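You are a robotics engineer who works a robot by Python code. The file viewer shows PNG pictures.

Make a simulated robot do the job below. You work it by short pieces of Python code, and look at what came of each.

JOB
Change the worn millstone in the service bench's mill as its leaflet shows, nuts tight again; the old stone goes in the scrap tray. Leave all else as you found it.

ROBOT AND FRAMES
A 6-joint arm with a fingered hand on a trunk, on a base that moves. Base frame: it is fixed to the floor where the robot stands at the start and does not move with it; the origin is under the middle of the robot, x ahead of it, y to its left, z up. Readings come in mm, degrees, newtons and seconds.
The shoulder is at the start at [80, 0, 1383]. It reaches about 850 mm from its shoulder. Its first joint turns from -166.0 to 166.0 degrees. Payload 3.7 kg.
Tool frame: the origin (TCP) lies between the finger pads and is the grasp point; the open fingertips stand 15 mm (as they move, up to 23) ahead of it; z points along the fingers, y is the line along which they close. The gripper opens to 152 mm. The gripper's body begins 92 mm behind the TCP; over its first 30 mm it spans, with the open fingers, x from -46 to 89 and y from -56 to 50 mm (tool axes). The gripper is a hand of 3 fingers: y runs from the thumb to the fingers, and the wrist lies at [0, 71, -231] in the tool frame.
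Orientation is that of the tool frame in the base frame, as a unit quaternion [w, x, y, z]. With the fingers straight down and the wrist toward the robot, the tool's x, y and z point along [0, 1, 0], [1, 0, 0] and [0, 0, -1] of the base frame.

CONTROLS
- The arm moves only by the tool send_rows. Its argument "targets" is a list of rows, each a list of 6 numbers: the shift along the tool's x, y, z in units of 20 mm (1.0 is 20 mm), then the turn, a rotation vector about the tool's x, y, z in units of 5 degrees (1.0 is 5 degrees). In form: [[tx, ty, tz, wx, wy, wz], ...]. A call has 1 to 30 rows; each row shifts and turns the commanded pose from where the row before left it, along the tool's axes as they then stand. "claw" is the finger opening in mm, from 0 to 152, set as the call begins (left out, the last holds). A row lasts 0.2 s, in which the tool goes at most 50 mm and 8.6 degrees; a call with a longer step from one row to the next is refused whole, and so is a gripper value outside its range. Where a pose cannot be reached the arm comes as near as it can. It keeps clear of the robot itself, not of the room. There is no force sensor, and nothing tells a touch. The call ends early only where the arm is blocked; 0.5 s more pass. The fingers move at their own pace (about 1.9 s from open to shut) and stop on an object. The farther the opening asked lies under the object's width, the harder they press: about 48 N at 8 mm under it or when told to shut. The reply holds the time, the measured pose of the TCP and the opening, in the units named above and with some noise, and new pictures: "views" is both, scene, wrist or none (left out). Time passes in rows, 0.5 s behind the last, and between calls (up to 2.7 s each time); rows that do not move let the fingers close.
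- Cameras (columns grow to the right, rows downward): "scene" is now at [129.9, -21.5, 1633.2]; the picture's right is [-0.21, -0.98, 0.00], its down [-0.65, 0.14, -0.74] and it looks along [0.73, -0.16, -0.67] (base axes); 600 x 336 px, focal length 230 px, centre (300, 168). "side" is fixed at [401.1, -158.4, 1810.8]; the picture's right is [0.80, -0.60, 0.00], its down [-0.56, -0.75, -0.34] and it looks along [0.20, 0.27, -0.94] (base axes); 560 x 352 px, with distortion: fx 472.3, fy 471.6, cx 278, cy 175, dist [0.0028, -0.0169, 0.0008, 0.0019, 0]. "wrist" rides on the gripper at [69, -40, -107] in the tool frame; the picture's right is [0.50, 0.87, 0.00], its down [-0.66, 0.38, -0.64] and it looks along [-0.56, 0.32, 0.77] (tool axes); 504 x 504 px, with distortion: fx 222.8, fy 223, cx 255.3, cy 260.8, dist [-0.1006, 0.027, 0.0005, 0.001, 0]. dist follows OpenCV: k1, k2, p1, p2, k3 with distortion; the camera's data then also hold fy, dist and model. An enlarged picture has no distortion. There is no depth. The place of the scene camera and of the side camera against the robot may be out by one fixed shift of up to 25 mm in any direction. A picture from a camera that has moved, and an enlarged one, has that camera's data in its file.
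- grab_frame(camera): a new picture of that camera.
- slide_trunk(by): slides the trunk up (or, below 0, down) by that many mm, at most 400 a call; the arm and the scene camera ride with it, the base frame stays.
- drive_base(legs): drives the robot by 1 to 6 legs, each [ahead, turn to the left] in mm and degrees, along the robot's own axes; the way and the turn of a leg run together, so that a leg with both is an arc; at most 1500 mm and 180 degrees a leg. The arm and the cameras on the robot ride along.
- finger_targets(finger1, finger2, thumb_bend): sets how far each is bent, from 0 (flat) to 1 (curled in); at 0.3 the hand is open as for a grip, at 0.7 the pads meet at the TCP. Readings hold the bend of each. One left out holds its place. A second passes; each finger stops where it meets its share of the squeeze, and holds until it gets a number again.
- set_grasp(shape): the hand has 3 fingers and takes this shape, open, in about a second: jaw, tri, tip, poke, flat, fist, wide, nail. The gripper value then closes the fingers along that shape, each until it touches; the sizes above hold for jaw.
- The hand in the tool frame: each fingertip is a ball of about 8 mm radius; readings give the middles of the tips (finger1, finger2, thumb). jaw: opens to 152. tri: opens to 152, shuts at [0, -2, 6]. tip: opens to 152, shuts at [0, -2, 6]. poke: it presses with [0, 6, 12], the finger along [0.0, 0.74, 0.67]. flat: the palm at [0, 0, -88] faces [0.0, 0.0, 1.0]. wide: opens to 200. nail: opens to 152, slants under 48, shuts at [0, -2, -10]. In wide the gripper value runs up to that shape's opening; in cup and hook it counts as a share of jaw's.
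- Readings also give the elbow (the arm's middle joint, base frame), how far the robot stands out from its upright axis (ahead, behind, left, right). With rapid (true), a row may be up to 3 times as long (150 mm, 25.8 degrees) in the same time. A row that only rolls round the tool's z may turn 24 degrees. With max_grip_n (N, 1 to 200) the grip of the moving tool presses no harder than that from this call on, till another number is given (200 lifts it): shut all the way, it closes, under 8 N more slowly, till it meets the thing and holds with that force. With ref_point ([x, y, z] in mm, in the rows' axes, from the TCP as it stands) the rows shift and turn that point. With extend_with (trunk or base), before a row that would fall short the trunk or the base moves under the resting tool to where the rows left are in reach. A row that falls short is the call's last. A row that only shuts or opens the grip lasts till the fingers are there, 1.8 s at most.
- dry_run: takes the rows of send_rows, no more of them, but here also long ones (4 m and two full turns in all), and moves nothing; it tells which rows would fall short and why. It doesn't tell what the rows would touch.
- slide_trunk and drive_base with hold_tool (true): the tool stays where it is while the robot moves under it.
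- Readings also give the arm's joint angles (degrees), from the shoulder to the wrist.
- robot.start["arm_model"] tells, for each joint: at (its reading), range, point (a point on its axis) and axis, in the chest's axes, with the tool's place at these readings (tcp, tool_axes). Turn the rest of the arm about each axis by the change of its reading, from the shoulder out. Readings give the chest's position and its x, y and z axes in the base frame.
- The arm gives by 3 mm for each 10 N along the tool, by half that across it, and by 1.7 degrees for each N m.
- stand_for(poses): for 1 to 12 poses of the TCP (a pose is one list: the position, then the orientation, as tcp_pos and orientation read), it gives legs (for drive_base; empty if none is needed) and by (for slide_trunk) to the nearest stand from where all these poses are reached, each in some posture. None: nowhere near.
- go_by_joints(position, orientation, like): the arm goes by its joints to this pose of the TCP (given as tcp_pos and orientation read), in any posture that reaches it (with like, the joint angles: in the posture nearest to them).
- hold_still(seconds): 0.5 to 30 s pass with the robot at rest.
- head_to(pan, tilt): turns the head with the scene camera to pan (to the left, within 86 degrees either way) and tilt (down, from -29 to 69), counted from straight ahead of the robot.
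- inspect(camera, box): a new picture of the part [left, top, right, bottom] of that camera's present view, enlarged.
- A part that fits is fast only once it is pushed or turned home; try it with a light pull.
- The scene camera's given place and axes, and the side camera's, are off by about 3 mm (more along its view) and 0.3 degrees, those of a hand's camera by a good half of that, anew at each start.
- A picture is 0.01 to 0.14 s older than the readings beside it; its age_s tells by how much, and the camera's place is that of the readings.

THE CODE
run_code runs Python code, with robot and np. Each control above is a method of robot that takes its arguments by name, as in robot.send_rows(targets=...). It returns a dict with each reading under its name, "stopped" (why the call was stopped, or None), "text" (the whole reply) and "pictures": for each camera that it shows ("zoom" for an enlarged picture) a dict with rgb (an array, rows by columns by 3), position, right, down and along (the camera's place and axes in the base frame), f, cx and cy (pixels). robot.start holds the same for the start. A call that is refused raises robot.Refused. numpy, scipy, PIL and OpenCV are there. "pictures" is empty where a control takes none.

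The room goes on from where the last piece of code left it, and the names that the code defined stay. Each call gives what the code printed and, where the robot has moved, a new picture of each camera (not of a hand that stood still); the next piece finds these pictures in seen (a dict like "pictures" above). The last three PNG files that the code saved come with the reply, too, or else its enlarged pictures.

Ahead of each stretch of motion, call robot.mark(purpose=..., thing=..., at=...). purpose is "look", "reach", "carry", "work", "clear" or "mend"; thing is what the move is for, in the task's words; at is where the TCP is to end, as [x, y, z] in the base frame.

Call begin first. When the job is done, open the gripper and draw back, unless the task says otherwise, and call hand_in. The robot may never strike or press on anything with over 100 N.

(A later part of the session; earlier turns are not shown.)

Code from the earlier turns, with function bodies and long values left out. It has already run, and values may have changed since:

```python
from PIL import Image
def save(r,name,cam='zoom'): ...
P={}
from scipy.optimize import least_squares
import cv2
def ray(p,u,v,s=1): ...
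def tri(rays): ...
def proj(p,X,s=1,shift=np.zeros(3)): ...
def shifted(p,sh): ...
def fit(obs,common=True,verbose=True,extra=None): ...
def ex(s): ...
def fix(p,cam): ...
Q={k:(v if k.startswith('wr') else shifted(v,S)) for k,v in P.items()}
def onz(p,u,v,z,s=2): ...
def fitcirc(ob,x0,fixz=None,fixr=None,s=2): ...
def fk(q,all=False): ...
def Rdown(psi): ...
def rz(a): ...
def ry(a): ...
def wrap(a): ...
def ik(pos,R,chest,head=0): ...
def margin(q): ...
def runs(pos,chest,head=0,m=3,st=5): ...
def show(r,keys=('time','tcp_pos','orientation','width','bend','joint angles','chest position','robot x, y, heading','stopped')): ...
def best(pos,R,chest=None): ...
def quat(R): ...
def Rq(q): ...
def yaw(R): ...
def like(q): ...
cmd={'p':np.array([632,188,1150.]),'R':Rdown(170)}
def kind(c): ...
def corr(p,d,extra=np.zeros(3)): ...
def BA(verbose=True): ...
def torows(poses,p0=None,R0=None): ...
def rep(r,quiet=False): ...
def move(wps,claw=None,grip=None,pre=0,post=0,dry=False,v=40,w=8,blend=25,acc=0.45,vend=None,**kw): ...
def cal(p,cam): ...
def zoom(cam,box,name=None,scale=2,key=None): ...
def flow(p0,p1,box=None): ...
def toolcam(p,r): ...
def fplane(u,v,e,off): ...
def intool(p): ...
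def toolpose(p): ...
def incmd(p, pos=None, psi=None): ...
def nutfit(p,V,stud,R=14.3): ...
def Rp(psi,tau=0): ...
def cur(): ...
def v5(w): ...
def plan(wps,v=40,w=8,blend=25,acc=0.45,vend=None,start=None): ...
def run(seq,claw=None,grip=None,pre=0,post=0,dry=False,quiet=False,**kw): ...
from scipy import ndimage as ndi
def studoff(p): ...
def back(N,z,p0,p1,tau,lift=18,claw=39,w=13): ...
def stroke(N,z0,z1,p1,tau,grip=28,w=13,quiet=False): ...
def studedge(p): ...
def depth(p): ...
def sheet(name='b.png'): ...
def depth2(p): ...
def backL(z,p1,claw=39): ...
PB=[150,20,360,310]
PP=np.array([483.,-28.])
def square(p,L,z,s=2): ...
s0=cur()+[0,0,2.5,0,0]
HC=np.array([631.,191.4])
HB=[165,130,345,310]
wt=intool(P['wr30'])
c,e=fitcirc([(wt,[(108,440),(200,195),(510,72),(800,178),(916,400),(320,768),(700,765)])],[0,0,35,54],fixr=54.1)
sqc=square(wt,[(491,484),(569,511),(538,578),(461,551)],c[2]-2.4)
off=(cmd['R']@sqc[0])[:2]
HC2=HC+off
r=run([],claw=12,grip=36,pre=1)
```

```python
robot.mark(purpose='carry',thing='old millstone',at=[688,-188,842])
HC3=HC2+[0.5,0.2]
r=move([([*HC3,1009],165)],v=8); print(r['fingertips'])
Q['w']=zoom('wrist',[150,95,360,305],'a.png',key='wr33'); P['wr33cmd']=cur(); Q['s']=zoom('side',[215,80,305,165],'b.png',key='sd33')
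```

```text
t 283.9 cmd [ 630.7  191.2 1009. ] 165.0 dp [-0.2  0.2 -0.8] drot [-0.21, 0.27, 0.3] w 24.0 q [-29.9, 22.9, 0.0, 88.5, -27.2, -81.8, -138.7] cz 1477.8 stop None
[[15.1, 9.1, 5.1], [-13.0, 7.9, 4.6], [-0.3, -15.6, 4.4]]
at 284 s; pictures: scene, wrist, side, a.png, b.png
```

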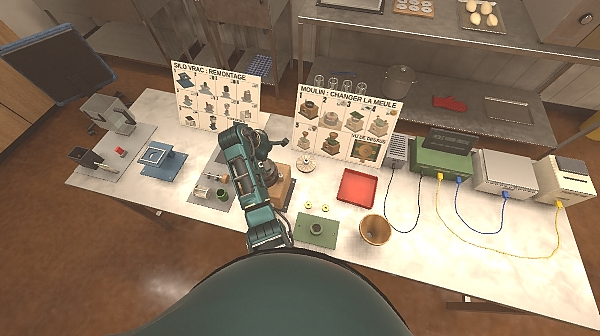

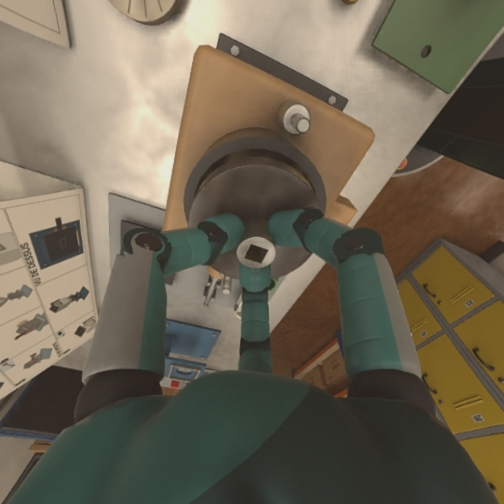

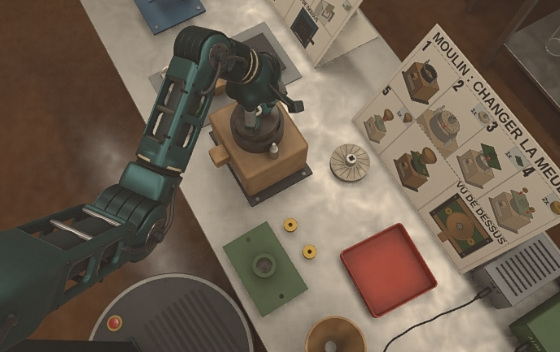

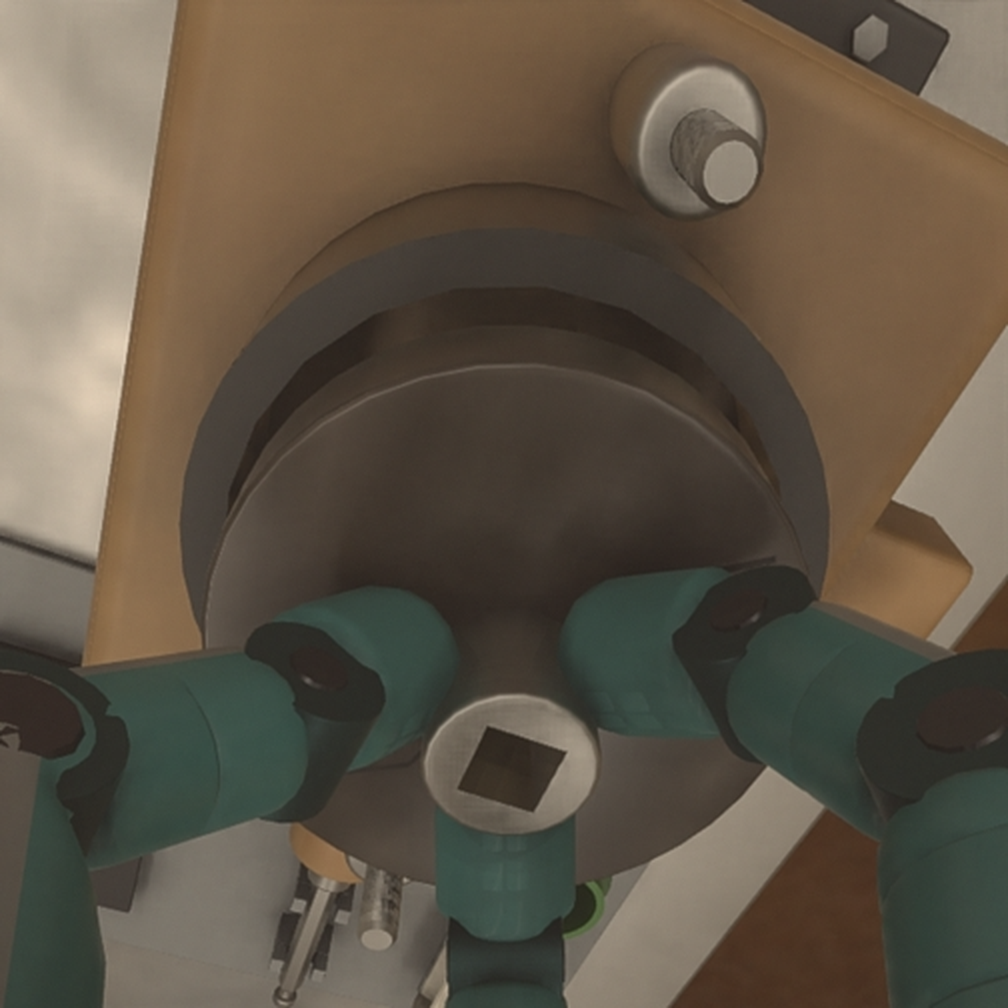

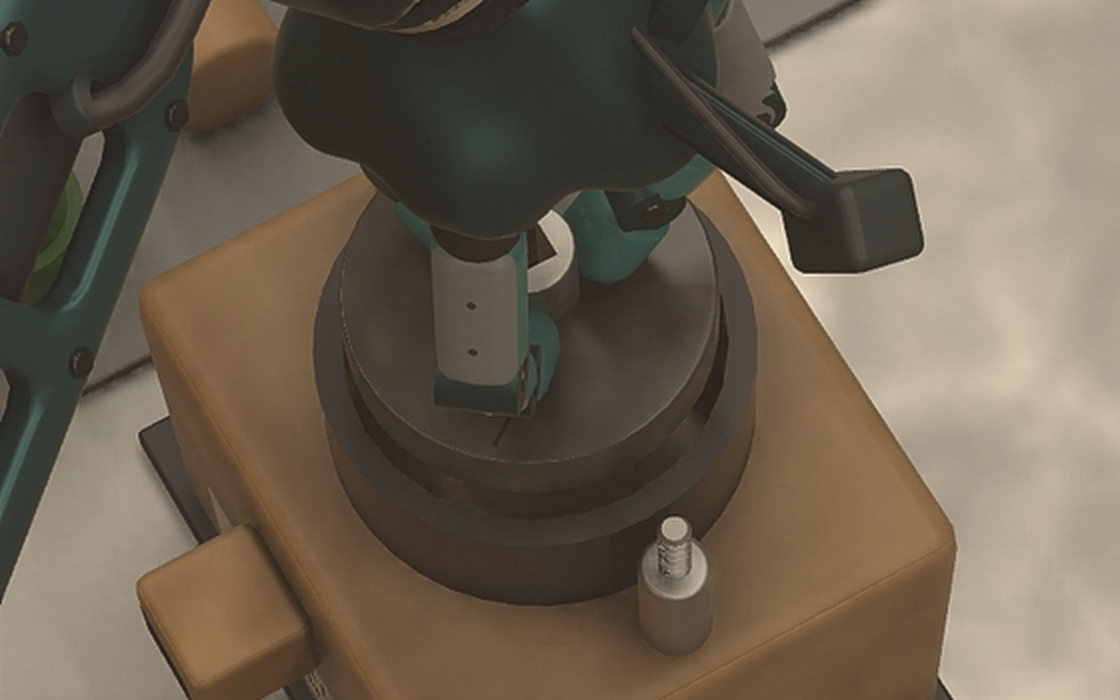

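```python
TC=np.array([686.,-187.])
r=move([([*HC3,1048],165),([660,20,1045],154),([*TC,995],143)],blend=35,vend=0.3,v=40)
z0=r['chest position'][2]
r=robot.slide_trunk(by=-140); show(r)
cmd['p']=cmd['p']+[0,0,-140]; rep(r)
Q['w']=zoom('wrist',[100,40,410,350],'a.png')
Q['sd34']=zoom('side',[235,100,281,140],'b.png',key='sd34'); Q['sc34']=zoom('scene',[225,135,285,180],'c.png',key='sc34')
```

```text
t 287.0 cmd [ 686. -187.  995.] 143.0 dp [ 0.8  1.3 -0.3] drot [-0.36, 0.46, 0.34] w 24.2 q [18.2, 28.6, 0.0, 75.9, -13.2, -66.7, -160.5] cz 1477.8 stop None
{'time': 289.3, 'tcp_pos': [685.5, -185.4, 856.9], 'orientation': [-0.004, -0.449, 0.894, -0.002], 'width': 23.9, 'bend': [0.66, 0.67, 0.64], 'joint angles': [18.2, 28.7, 0.0, 75.8, -13.2, -66.7, -160.6], 'chest position': [117.4, 0.5, 1338.0], 'robot x, y, heading': [113.8, -3.2, 0.5], 'stopped': None}
t 289.3 cmd [ 686. -187.  855.] 143.0 dp [-0.5  1.6  1.9] drot [-0.41, 0.31, 0.34] w 23.9 q [18.2, 28.7, 0.0, 75.8, -13.2, -66.7, -160.6] cz 1338.0 stop None
at 289 s; pictures: scene, wrist, side, a.png, b.png, c.png
```

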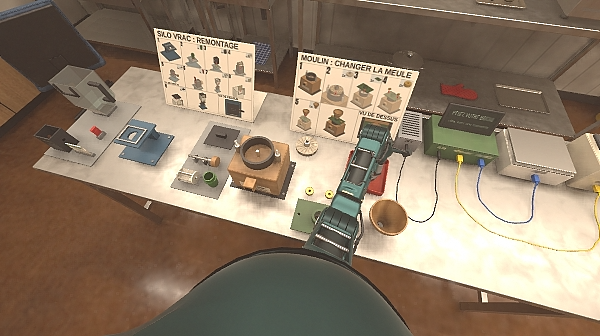

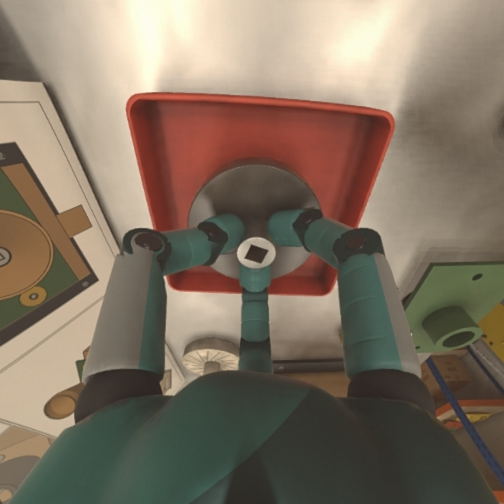

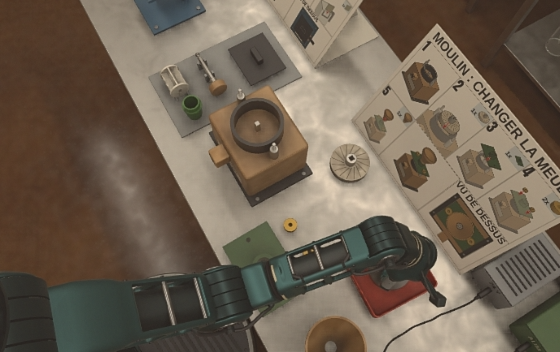

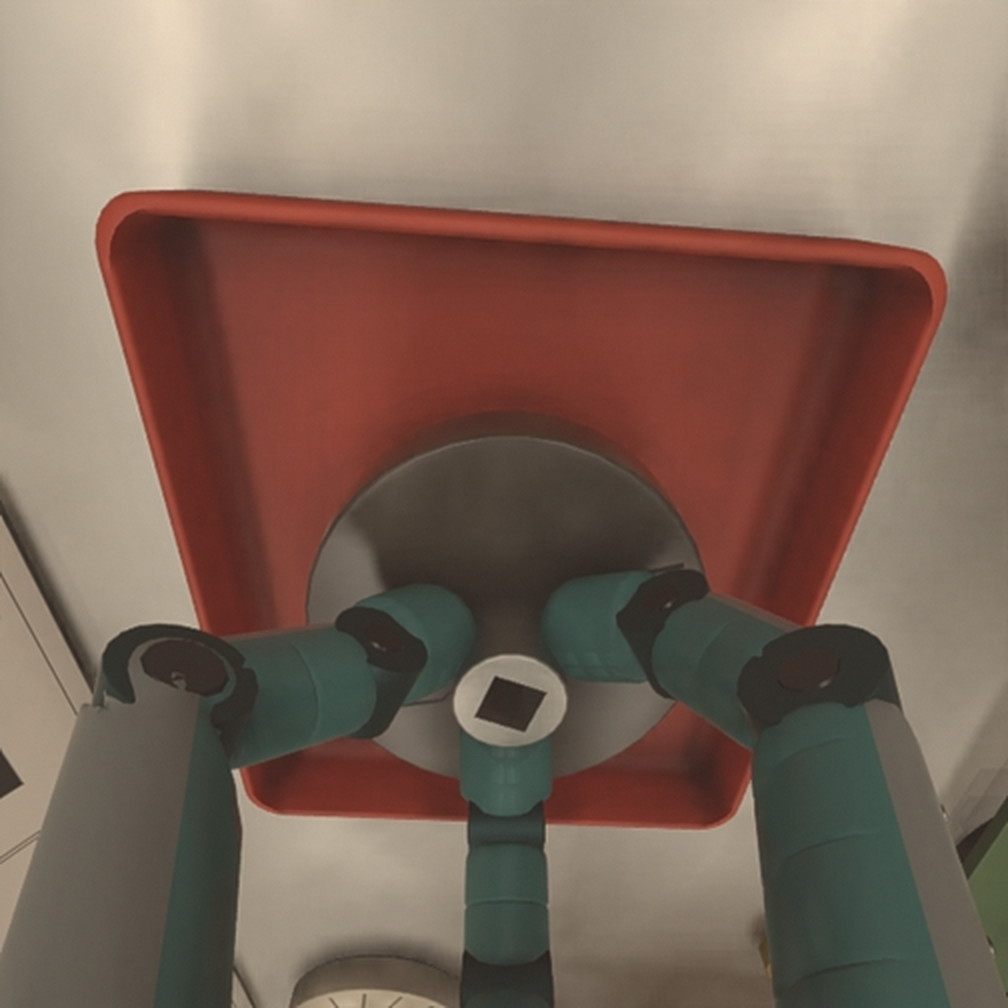

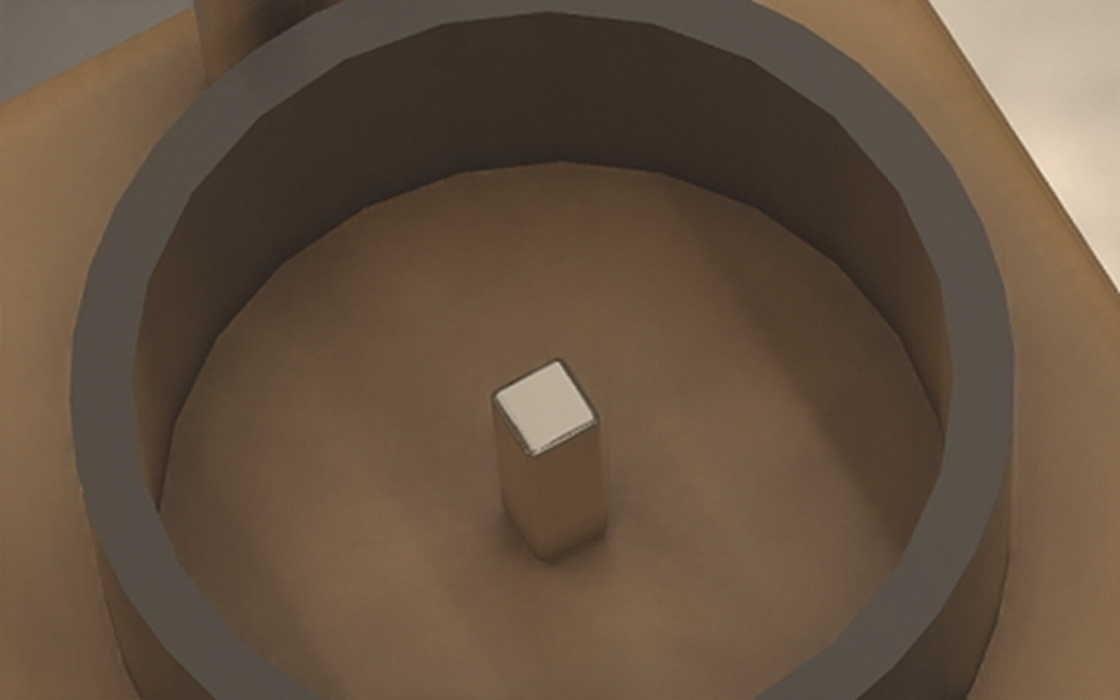

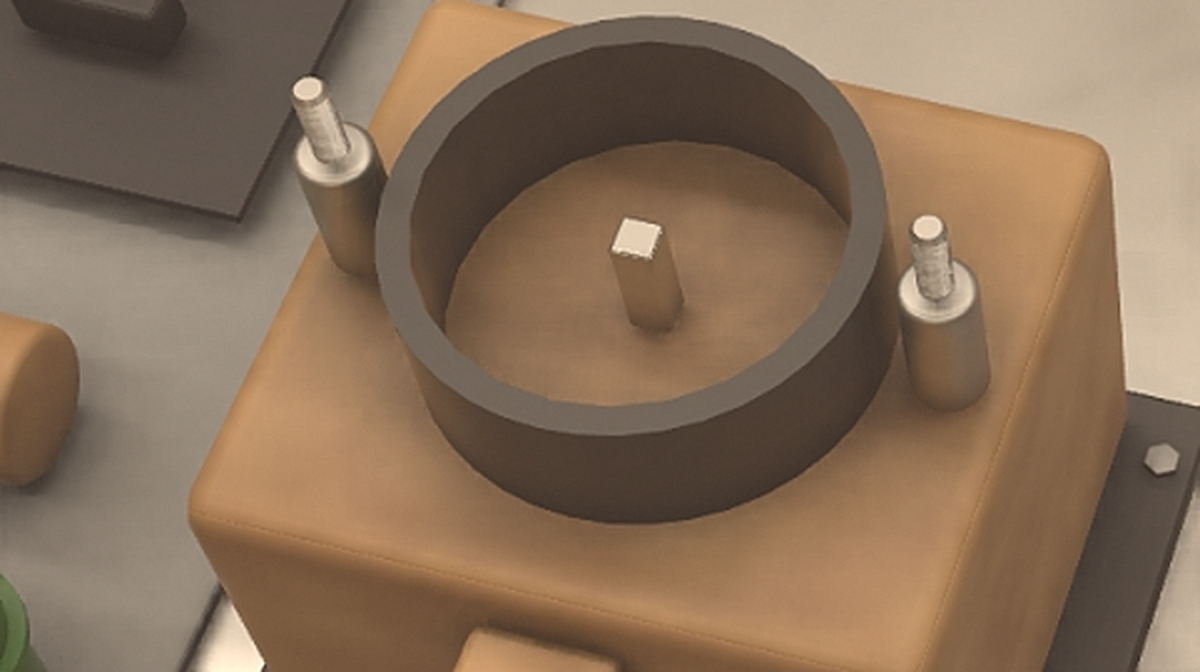

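```python
X,e=tri([ray(Q['sd34'],545.5,408,2),ray(Q['sc34'],637,238,2)]);print(X,e)
print(square(Q['sd34'],[(490,396),(559,356),(602,420),(531,459)],X[2]),square(Q['sc34'],[(624,216),(664,223),(651,261),(610,254)],X[2]))
r=move([([*TC,836],143)],v=7,vend=0.3)
Q['w']=zoom('wrist',[100,40,410,350],'a.png')
```

```text
[630.7 191.2 958.4] [np.float64(0.3496672290935666), np.float64(0.3496672290934982)]
(array([630.6, 190.8, 958.4]), np.float64(-4.7), np.float64(9.5)) (array([630.8, 191.4, 958.4]), np.float64(-3.1), np.float64(9.6))
t 290.8 cmd [ 686. -187.  836.] 143.0 dp [-0.9  0.8  1.8] drot [-0.41, 0.31, 0.34] w 23.9 q [18.3, 28.1, 0.0, 72.5, -13.6, -62.9, -159.6] cz 1338.0 stop None
at 291 s; pictures: scene, wrist, side, a.png
```

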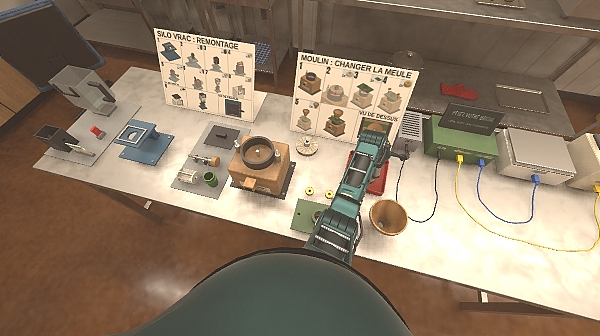

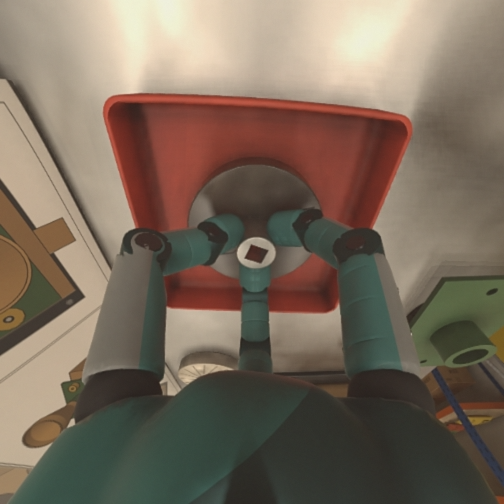

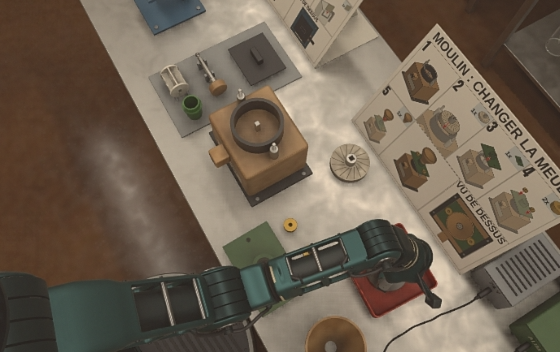

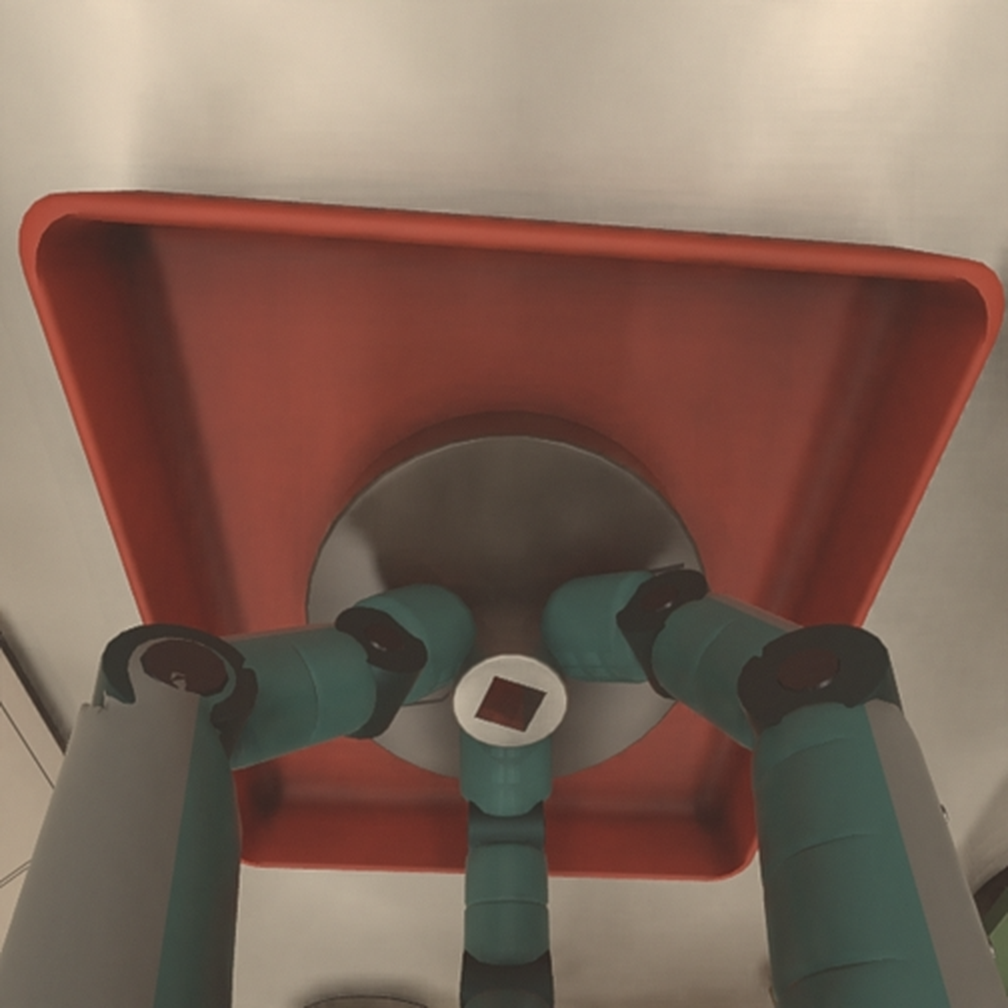

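```python
r=move([([*TC,833],143)],v=4)
```

```text
t 291.7 cmd [ 686. -187.  833.] 143.0 dp [-0.4  1.7  3.2] drot [-0.36, 0.21, 0.23] w 23.9 q [18.2, 28.4, 0.0, 71.8, -13.8, -62.4, -159.4] cz 1339.1 stop None
at 292 s; pictures: scene, wrist, side
```

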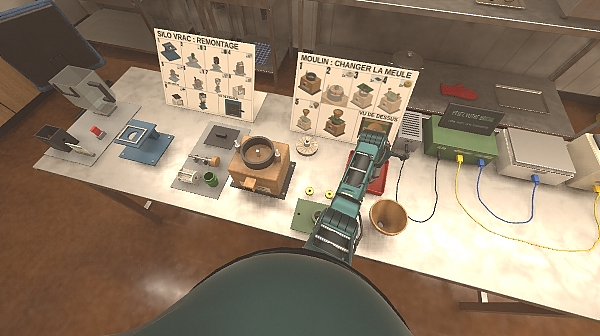

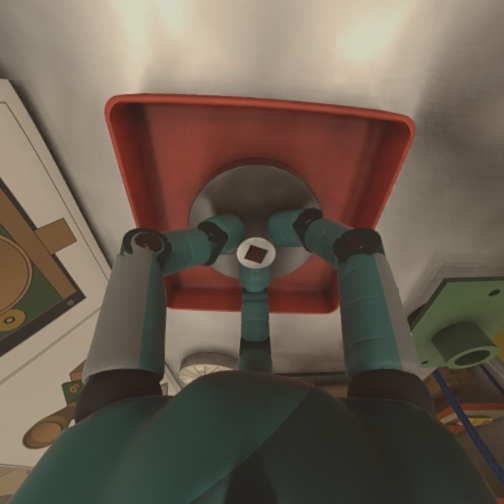

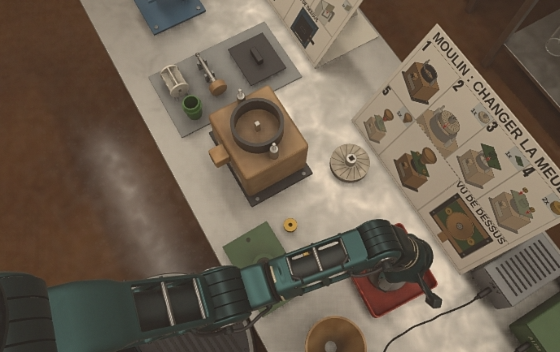

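```python
cmd['p']=cmd['p']+[-0.3,1.2,1.2]
robot.mark(purpose='clear',thing='old millstone',at=[686,-186,880])
s0=cur()+[0,0,1.5,0,0]
r=run([s0,s0]+plan([([*s0[:2],880],143)],v=22,start=s0,vend=1),claw=38)
NS=np.array([778.7,46.5])
robot.mark(purpose='reach',thing='new millstone',at=[779,46,835])
r=move([([700,-150,900],147),([*NS,900],165),([*NS,870],165)],blend=35,vend=0.3)
Q['w']=zoom('wrist',HB,'a.png',key='wr35'); P['wr35cmd']=cur()
Q['s']=zoom('side',[320,205,460,330],'b.png')
```

```text
t 293.2 cmd [ 685.7 -185.8  880. ] 143.0 dp [0.  1.4 0.9] drot [0.05, 0.15, 0.23] w 39.2 q [18.3, 29.3, 0.0, 80.1, -12.4, -71.5, -161.7] cz 1338.2 stop None
t 295.3 cmd [778.7  46.5 870. ] 165.0 dp [-0.2 -0.8 -1.7] drot [-0.23, 0.11, -0.11] w 39.2 q [-7.2, 41.9, 0.0, 53.8, -16.8, -59.1, -154.0] cz 1338.3 stop None
at 295 s; pictures: scene, wrist, side, a.png, b.png
```

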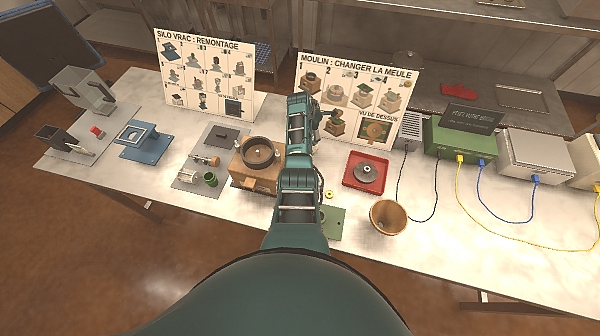

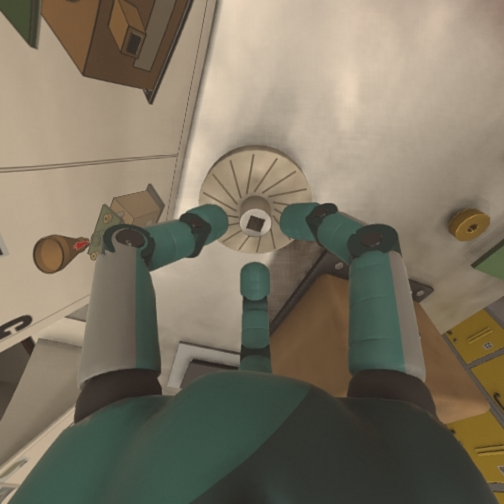

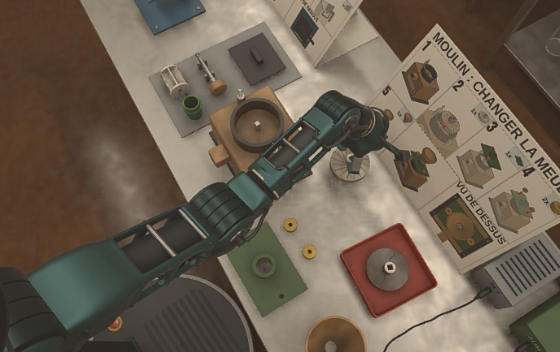

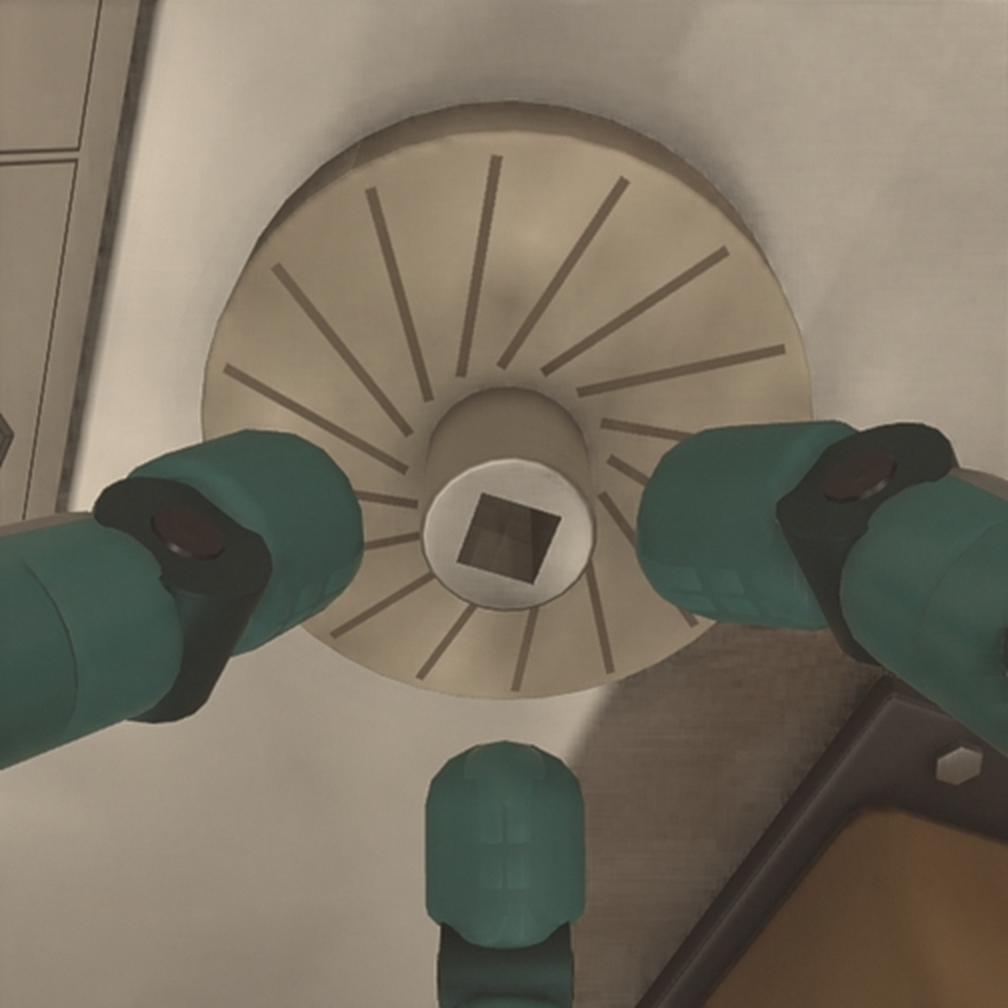

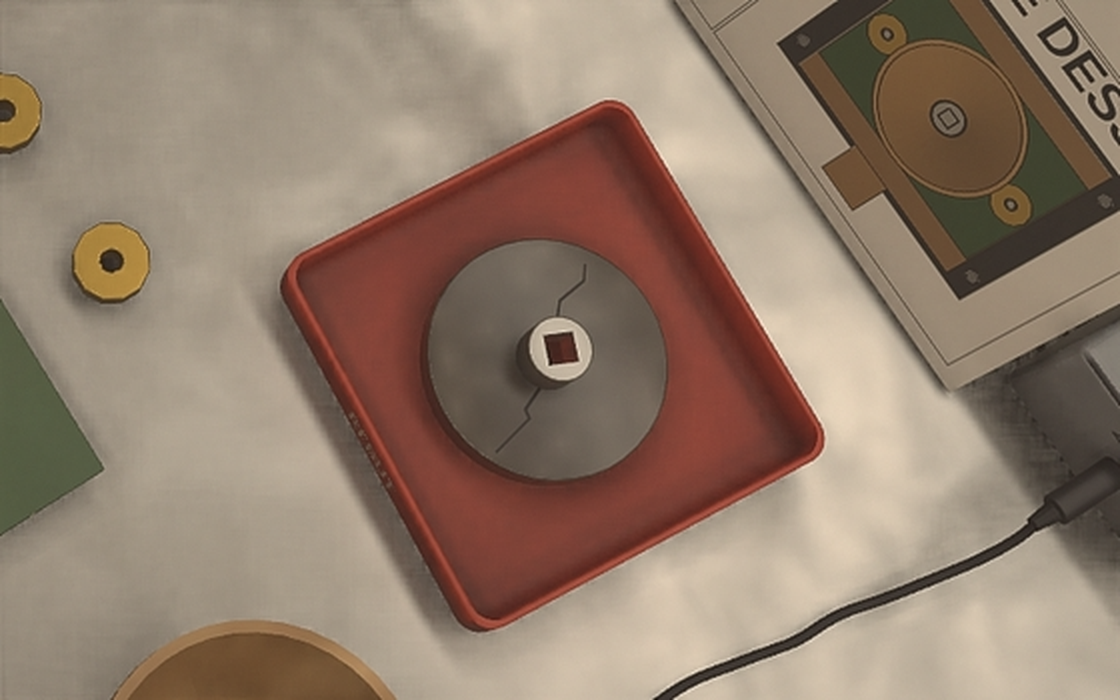

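```python
wt=intool(P['wr35'])
c,e=fitcirc([(wt,[(202,410),(260,250),(370,160),(505,130),(650,168),(760,255),(812,410),(380,668),(510,699),(640,670)])],[0,0,52,45],fixr=45); print('stone top',c,e,cmd['R']@c[:3])
L=[(481,492),(560,517),(533,585),(455,561)]
for z in (c[2]-22,c[2]-20): print(square(wt,L,z))
print(fitcirc([(wt,[(421,533),(508,458),(595,533),(508,611)])],[0,0,30,12],fixr=11.85))
print(fitcirc([(intool(P['wr30']),[(427,526),(514,449),(602,526),(514,602)])],[0,0,30,12],fixr=11.85))
print(square(incmd(P['wr35']),L,870-c[2]+22))
sq=square(wt,L,c[2]-22); NS2=NS+(cmd['R']@sq[0])[:2]; zg=870-sq[0][2]-3.8; print(NS2,zg)
r=move([([*NS2,zg+18],165),([*NS2,zg],165)],v=14,blend=4)
Q['w']=zoom('wrist',HB,'a.png',key='wr36')
r=run([],claw=12,grip=36,pre=1); print(r['fingertips'])
Q['w']=zoom('wrist',HB,'b.png',key='wr37')
```

```text
stone top [-0.6  0.3 53.6 45. ] 0.27302986991530576 [ -0.1   0.7 -53.6]
(array([-1.1,  0.5, 31.6]), np.float64(-10.7), np.float64(11.3))
(array([-2.2,  1.1, 33.6]), np.float64(-10.7), np.float64(11.4))
(array([-1.1,  0.6, 32. , 11.8]), np.float64(0.02721612828255449))
(array([ 0.2,  0.9, 32.7, 11.8]), np.float64(0.026355149173333557))
(array([778.5,  47.7, 838.4]), np.float64(-4.3), np.float64(11.3))
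[778.5  47.7] 834.6116953192393
t 296.5 cmd [778.5  47.7 834.6] 165.0 dp [1.3 0.9 0.7] drot [-0.23, 0.11, -0.11] w 39.2 q [-7.3, 43.0, 0.0, 44.3, -18.6, -51.0, -150.6] cz 1338.3 stop None
t 298.3 cmd [778.5  47.7 834.6] 165.0 dp [1.2 0.8 0.3] drot [-0.23, 0.11, -0.11] w 25.2 q [-7.3, 42.9, 0.0, 44.4, -18.6, -51.1, -150.7] cz 1338.2 stop None
[[14.3, 8.7, 4.7], [-13.8, 8.3, 3.8], [-0.5, -16.6, 4.5]]
at 298 s; pictures: scene, wrist, side, a.png, b.png
```

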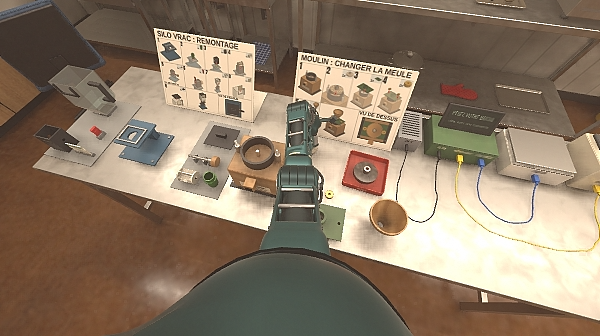

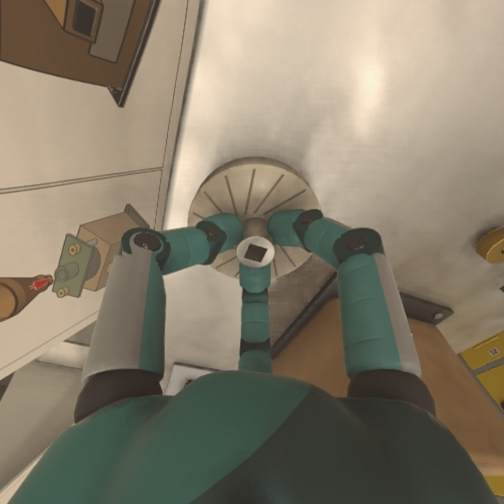

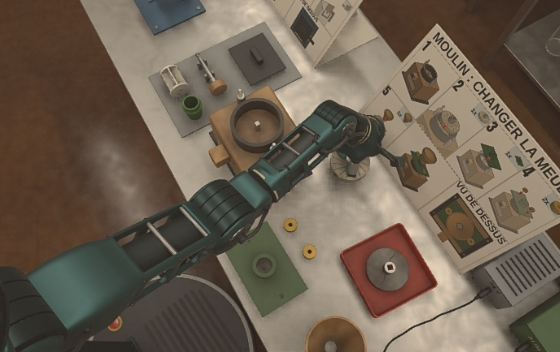

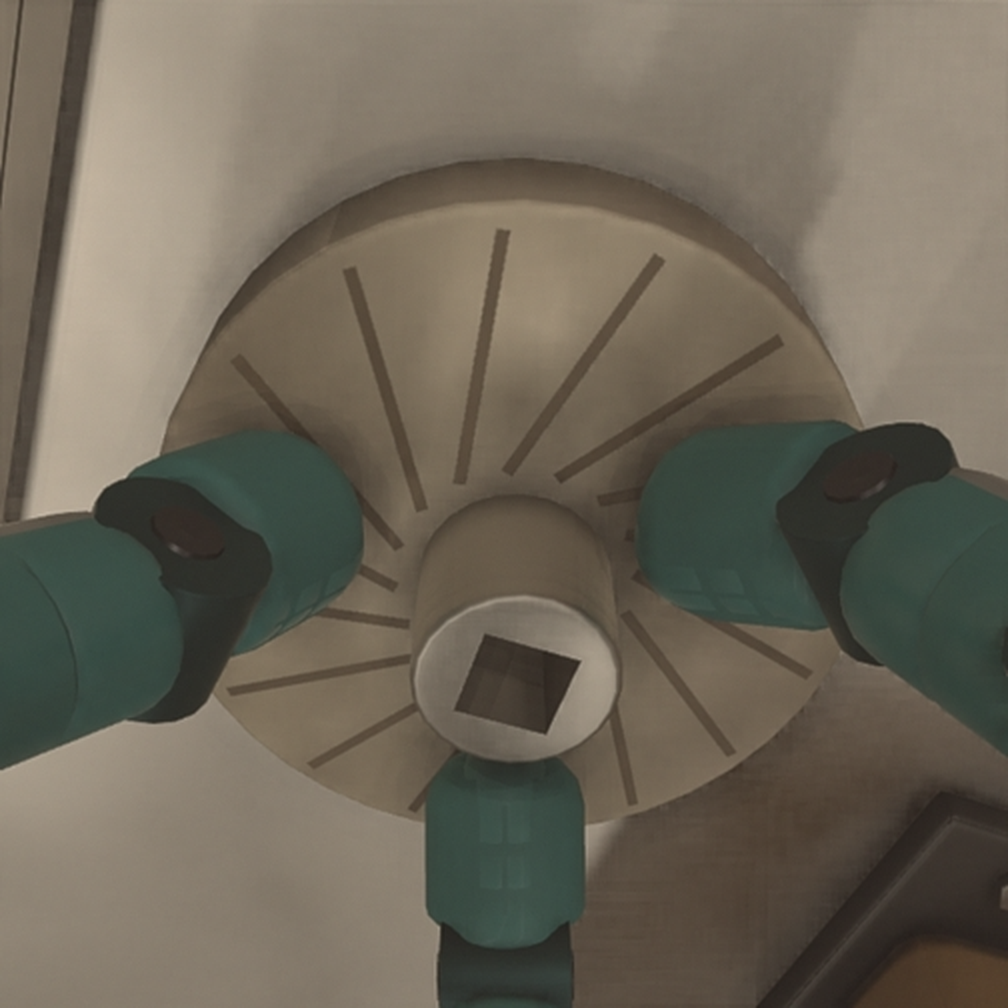

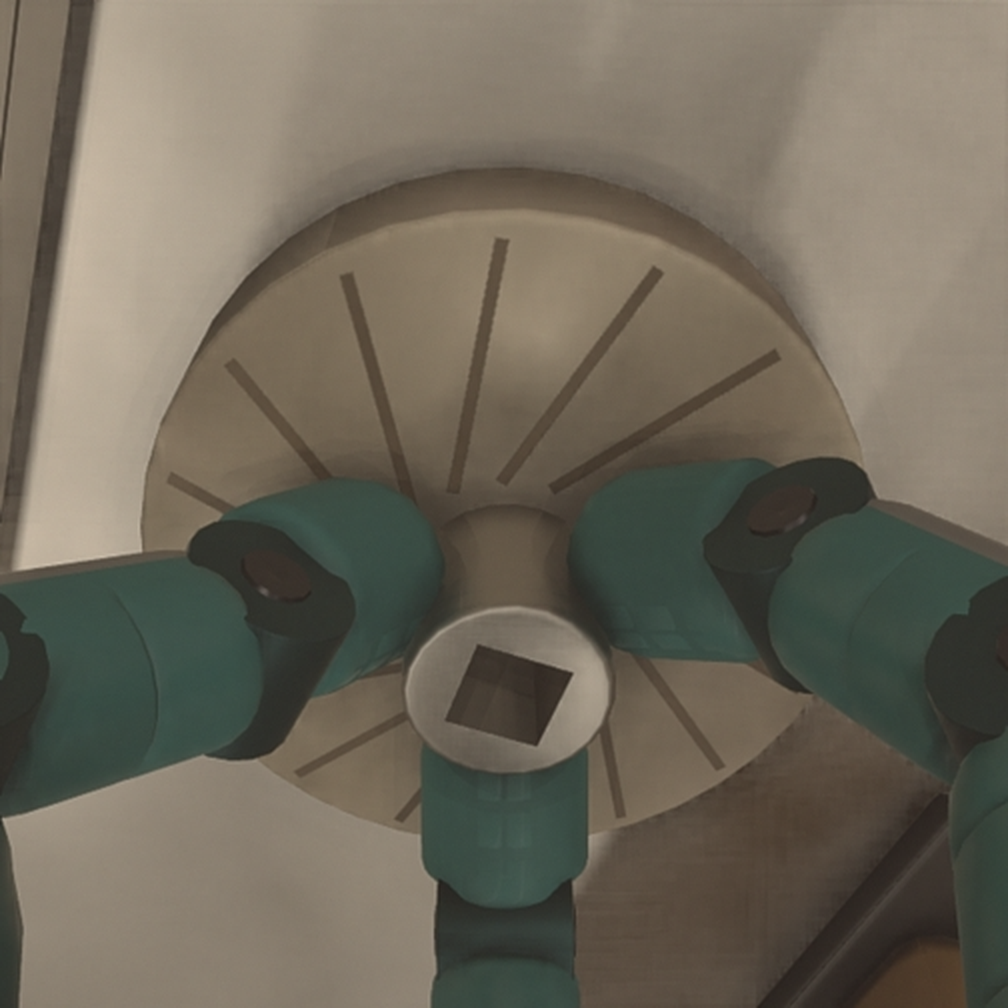

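```python
robot.mark(purpose='carry',thing='new millstone',at=[631,191,965])
r=robot.slide_trunk(by=140); cmd['p']=cmd['p']+[0,0,140]; rep(r)
r=move([([760,65,1040],165),([*HC3,1045],165),([*HC3,1009],165)],blend=30,vend=0.2,v=34,post=1)
Q['w']=zoom('wrist',[150,95,360,305],'a.png',key='wr38'); Q['s']=zoom('side',[215,80,305,165],'b.png',key='sd38')
```

```text
t 300.5 cmd [778.5  47.7 974.6] 165.0 dp [ 1.1 -1.6 -0.2] drot [-0.23, 0.11, -0.11] w 25.2 q [-7.3, 43.0, 0.0, 44.9, -18.5, -51.5, -150.9] cz 1477.6 stop None
t 303.4 cmd [ 630.7  191.2 1009. ] 165.0 dp [-1.2 -1.7  2.2] drot [-0.23, 0.11, -0.11] w 25.2 q [-29.7, 22.9, 0.0, 89.0, -27.4, -82.2, -138.9] cz 1477.6 stop None
at 303 s; pictures: scene, wrist, side, a.png, b.png
```

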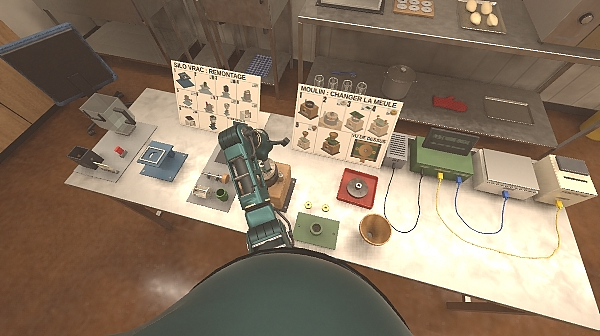

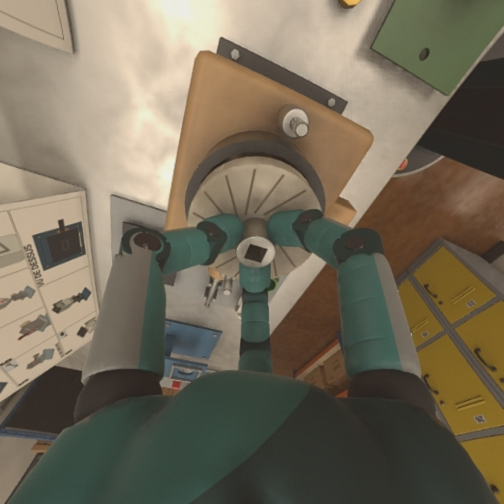

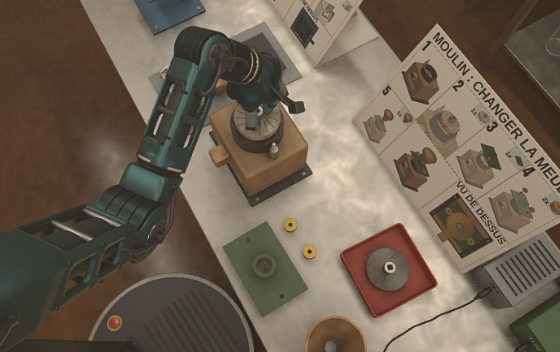

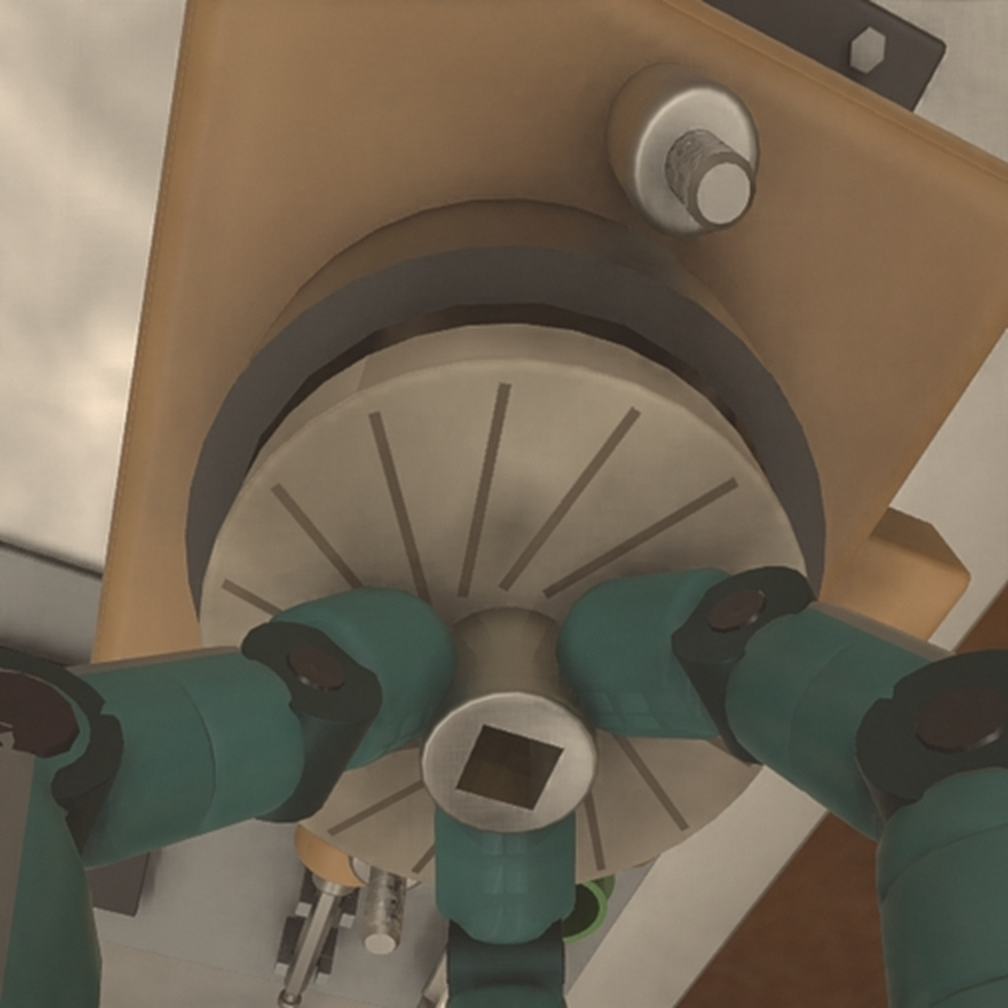

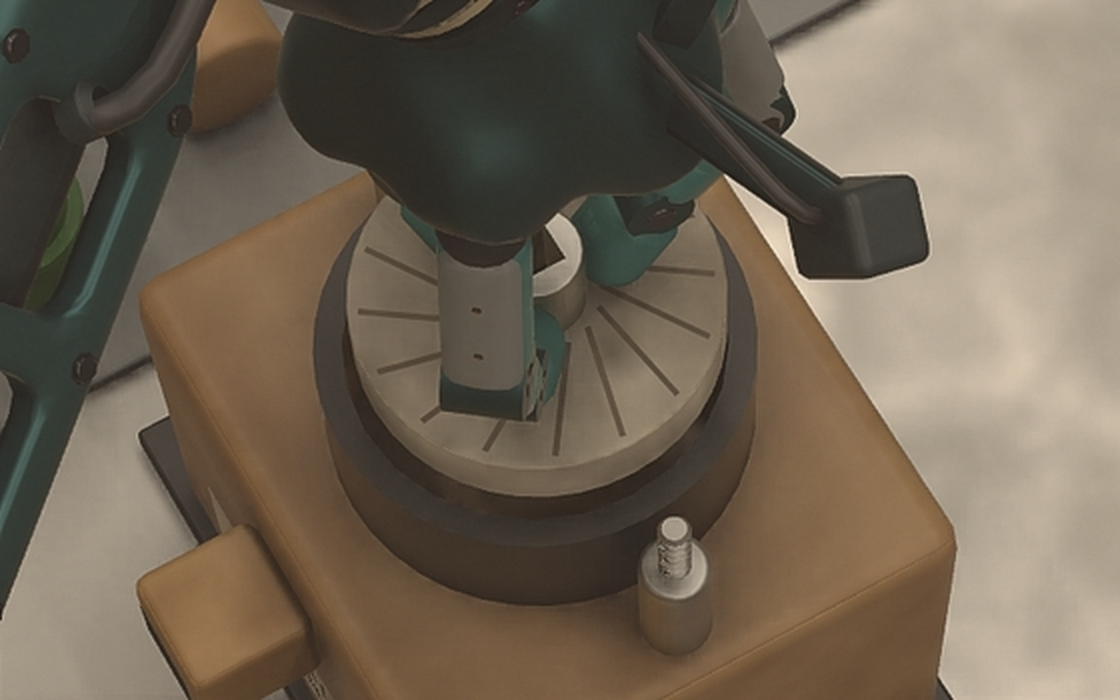

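```python
from PIL import ImageDraw
def edgefit(p,cam,c0,R,angs,srch=3.0,it=3,fixz=None,sign=0,draw=None):
    # p: picture with rgb; cam: its camera; circle normal along z of cam's frame
    img=cv2.GaussianBlur(p['rgb'].astype(np.float32),(0,0),0.8); c=np.array(c0,float)
    for _ in range(it):
        L=[]
        for a in np.radians(angs):
            e=np.array([np.cos(a),np.sin(a),0]); u0=proj(cam,c+R*e); n=proj(cam,c+(R+.5)*e)-u0
            t=proj(cam,c+R*np.array([np.cos(a+.01),np.sin(a+.01),0]))-u0; nn=np.array([t[1],-t[0]]); nn/=np.linalg.norm(nn); nn*=np.sign(nn@n)
            ts=np.arange(-srch,srch+.01,.25); xy=u0+ts[:,None]*nn
            v=np.stack([ndi.map_coordinates(img[...,k],[xy[:,1],xy[:,0]],order=1) for k in range(3)],1)
            d=np.gradient(v,axis=0); g=np.linalg.norm(d,axis=1) if sign==0 else sign*d.sum(1)
            k=np.argmax(g)
            if 0<k<len(ts)-1: L.append(xy[k])
        def res(x): return [np.linalg.norm(onz(cam,u,v,x[2] if fixz is None else fixz,1)[:2]-x[:2])-R for u,v in L]+[1e-4*(x[2]-c[2])]
        so=least_squares(res,c,loss='soft_l1',f_scale=.15); c=so.x
        if fixz is not None: c[2]=fixz
    if draw is not None:
        for u,v in L: draw.ellipse([2*u-1,2*v-1,2*u+2,2*v+2],fill=(255,0,0))
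    return c,round(float(np.median(np.abs(so.fun))),2),len(L)
def canvas(p):
    im=Image.fromarray(p['rgb']).resize((p['rgb'].shape[1]*2,p['rgb'].shape[0]*2),Image.LANCZOS); return im,ImageDraw.Draw(im)
np.set_printoptions(precision=2)
wt=intool(P['wr38']); im,dr=canvas(P['wr38'])
ring0=fitcirc([(wt,[(186,545),(250,365),(510,246),(750,350),(826,540)])],[0,0,45,54],fixr=54.1)[0]; print(ring0)
ring=edgefit(P['wr38'],wt,ring0[:3],54.1,np.arange(-115,56,4),srch=2.5,draw=dr); print('ring',ring)
st0=fitcirc([(wt,[(201,620),(290,425),(510,360),(720,430),(803,570),(660,860),(400,868)])],[0,0,18,45],fixr=45)[0]; print(st0)
st=edgefit(P['wr38'],wt,st0[:3],45,np.r_[np.arange(-110,50,4),np.arange(95,130,4),np.arange(170,200,4)],srch=2,draw=dr); print('stone',st)
hub=edgefit(P['wr38'],wt,[0,0,-4],11.85,np.arange(0,360,8),srch=4,draw=dr); print('hub',hub)
print('stud',[onz(wt,722,195,z) for z in (22,23,24,25)])
im.save('a.png')
wt31=intool(P['wr31']); im,dr=canvas(P['wr31'])
r0=fitcirc([(wt31,[(24,530),(100,335),(510,157),(880,305),(980,470),(330,935),(680,935)])],[0,0,0,54],fixr=54.1)[0]
print('ring31',edgefit(P['wr31'],wt31,r0[:3],54.1,np.r_[np.arange(-100,40,4),np.arange(110,140,4),np.arange(160,190,4)],srch=2.5,draw=dr),'hub31',edgefit(P['wr31'],wt31,[0.5,0,-3],11.85,np.arange(0,360,8),srch=4,draw=dr))
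print('stud31',[onz(wt31,896,93,z) for z in (-23,-22,-21)])
im.save('b.png')
print(square(wt,[(484,725),(565,749),(535,810),(454,789)],-4))
```

```text
[-1.81  0.66 45.1  54.1 ]
ring (array([-1.77,  0.52, 45.23]), 0.06, 43)
[ 0.7  -0.56 16.66 45.  ]
stone (array([ 0.31, -0.66, 16.61]), 0.12, 52)
hub (array([-1.49,  0.74, -2.11]), 0.09, 45)
stud [array([65.71, -9.83, 22.  ]), array([65.67, -9.59, 23.  ]), array([65.63, -9.35, 24.  ]), array([65.59, -9.11, 25.  ])]
ring31 (array([ 0.48, -0.39,  0.21]), 0.06, 49) hub31 (array([-1.95,  0.96,  1.19]), 0.12, 45)
stud31 [array([ 68.23, -10.39, -23.  ]), array([ 68.2 , -10.03, -22.  ]), array([ 68.17,  -9.67, -21.  ])]
(array([-0.58,  0.37, -4.  ]), np.float64(-9.8), np.float64(11.5))
at 303 s; pictures: a.png, b.png
```

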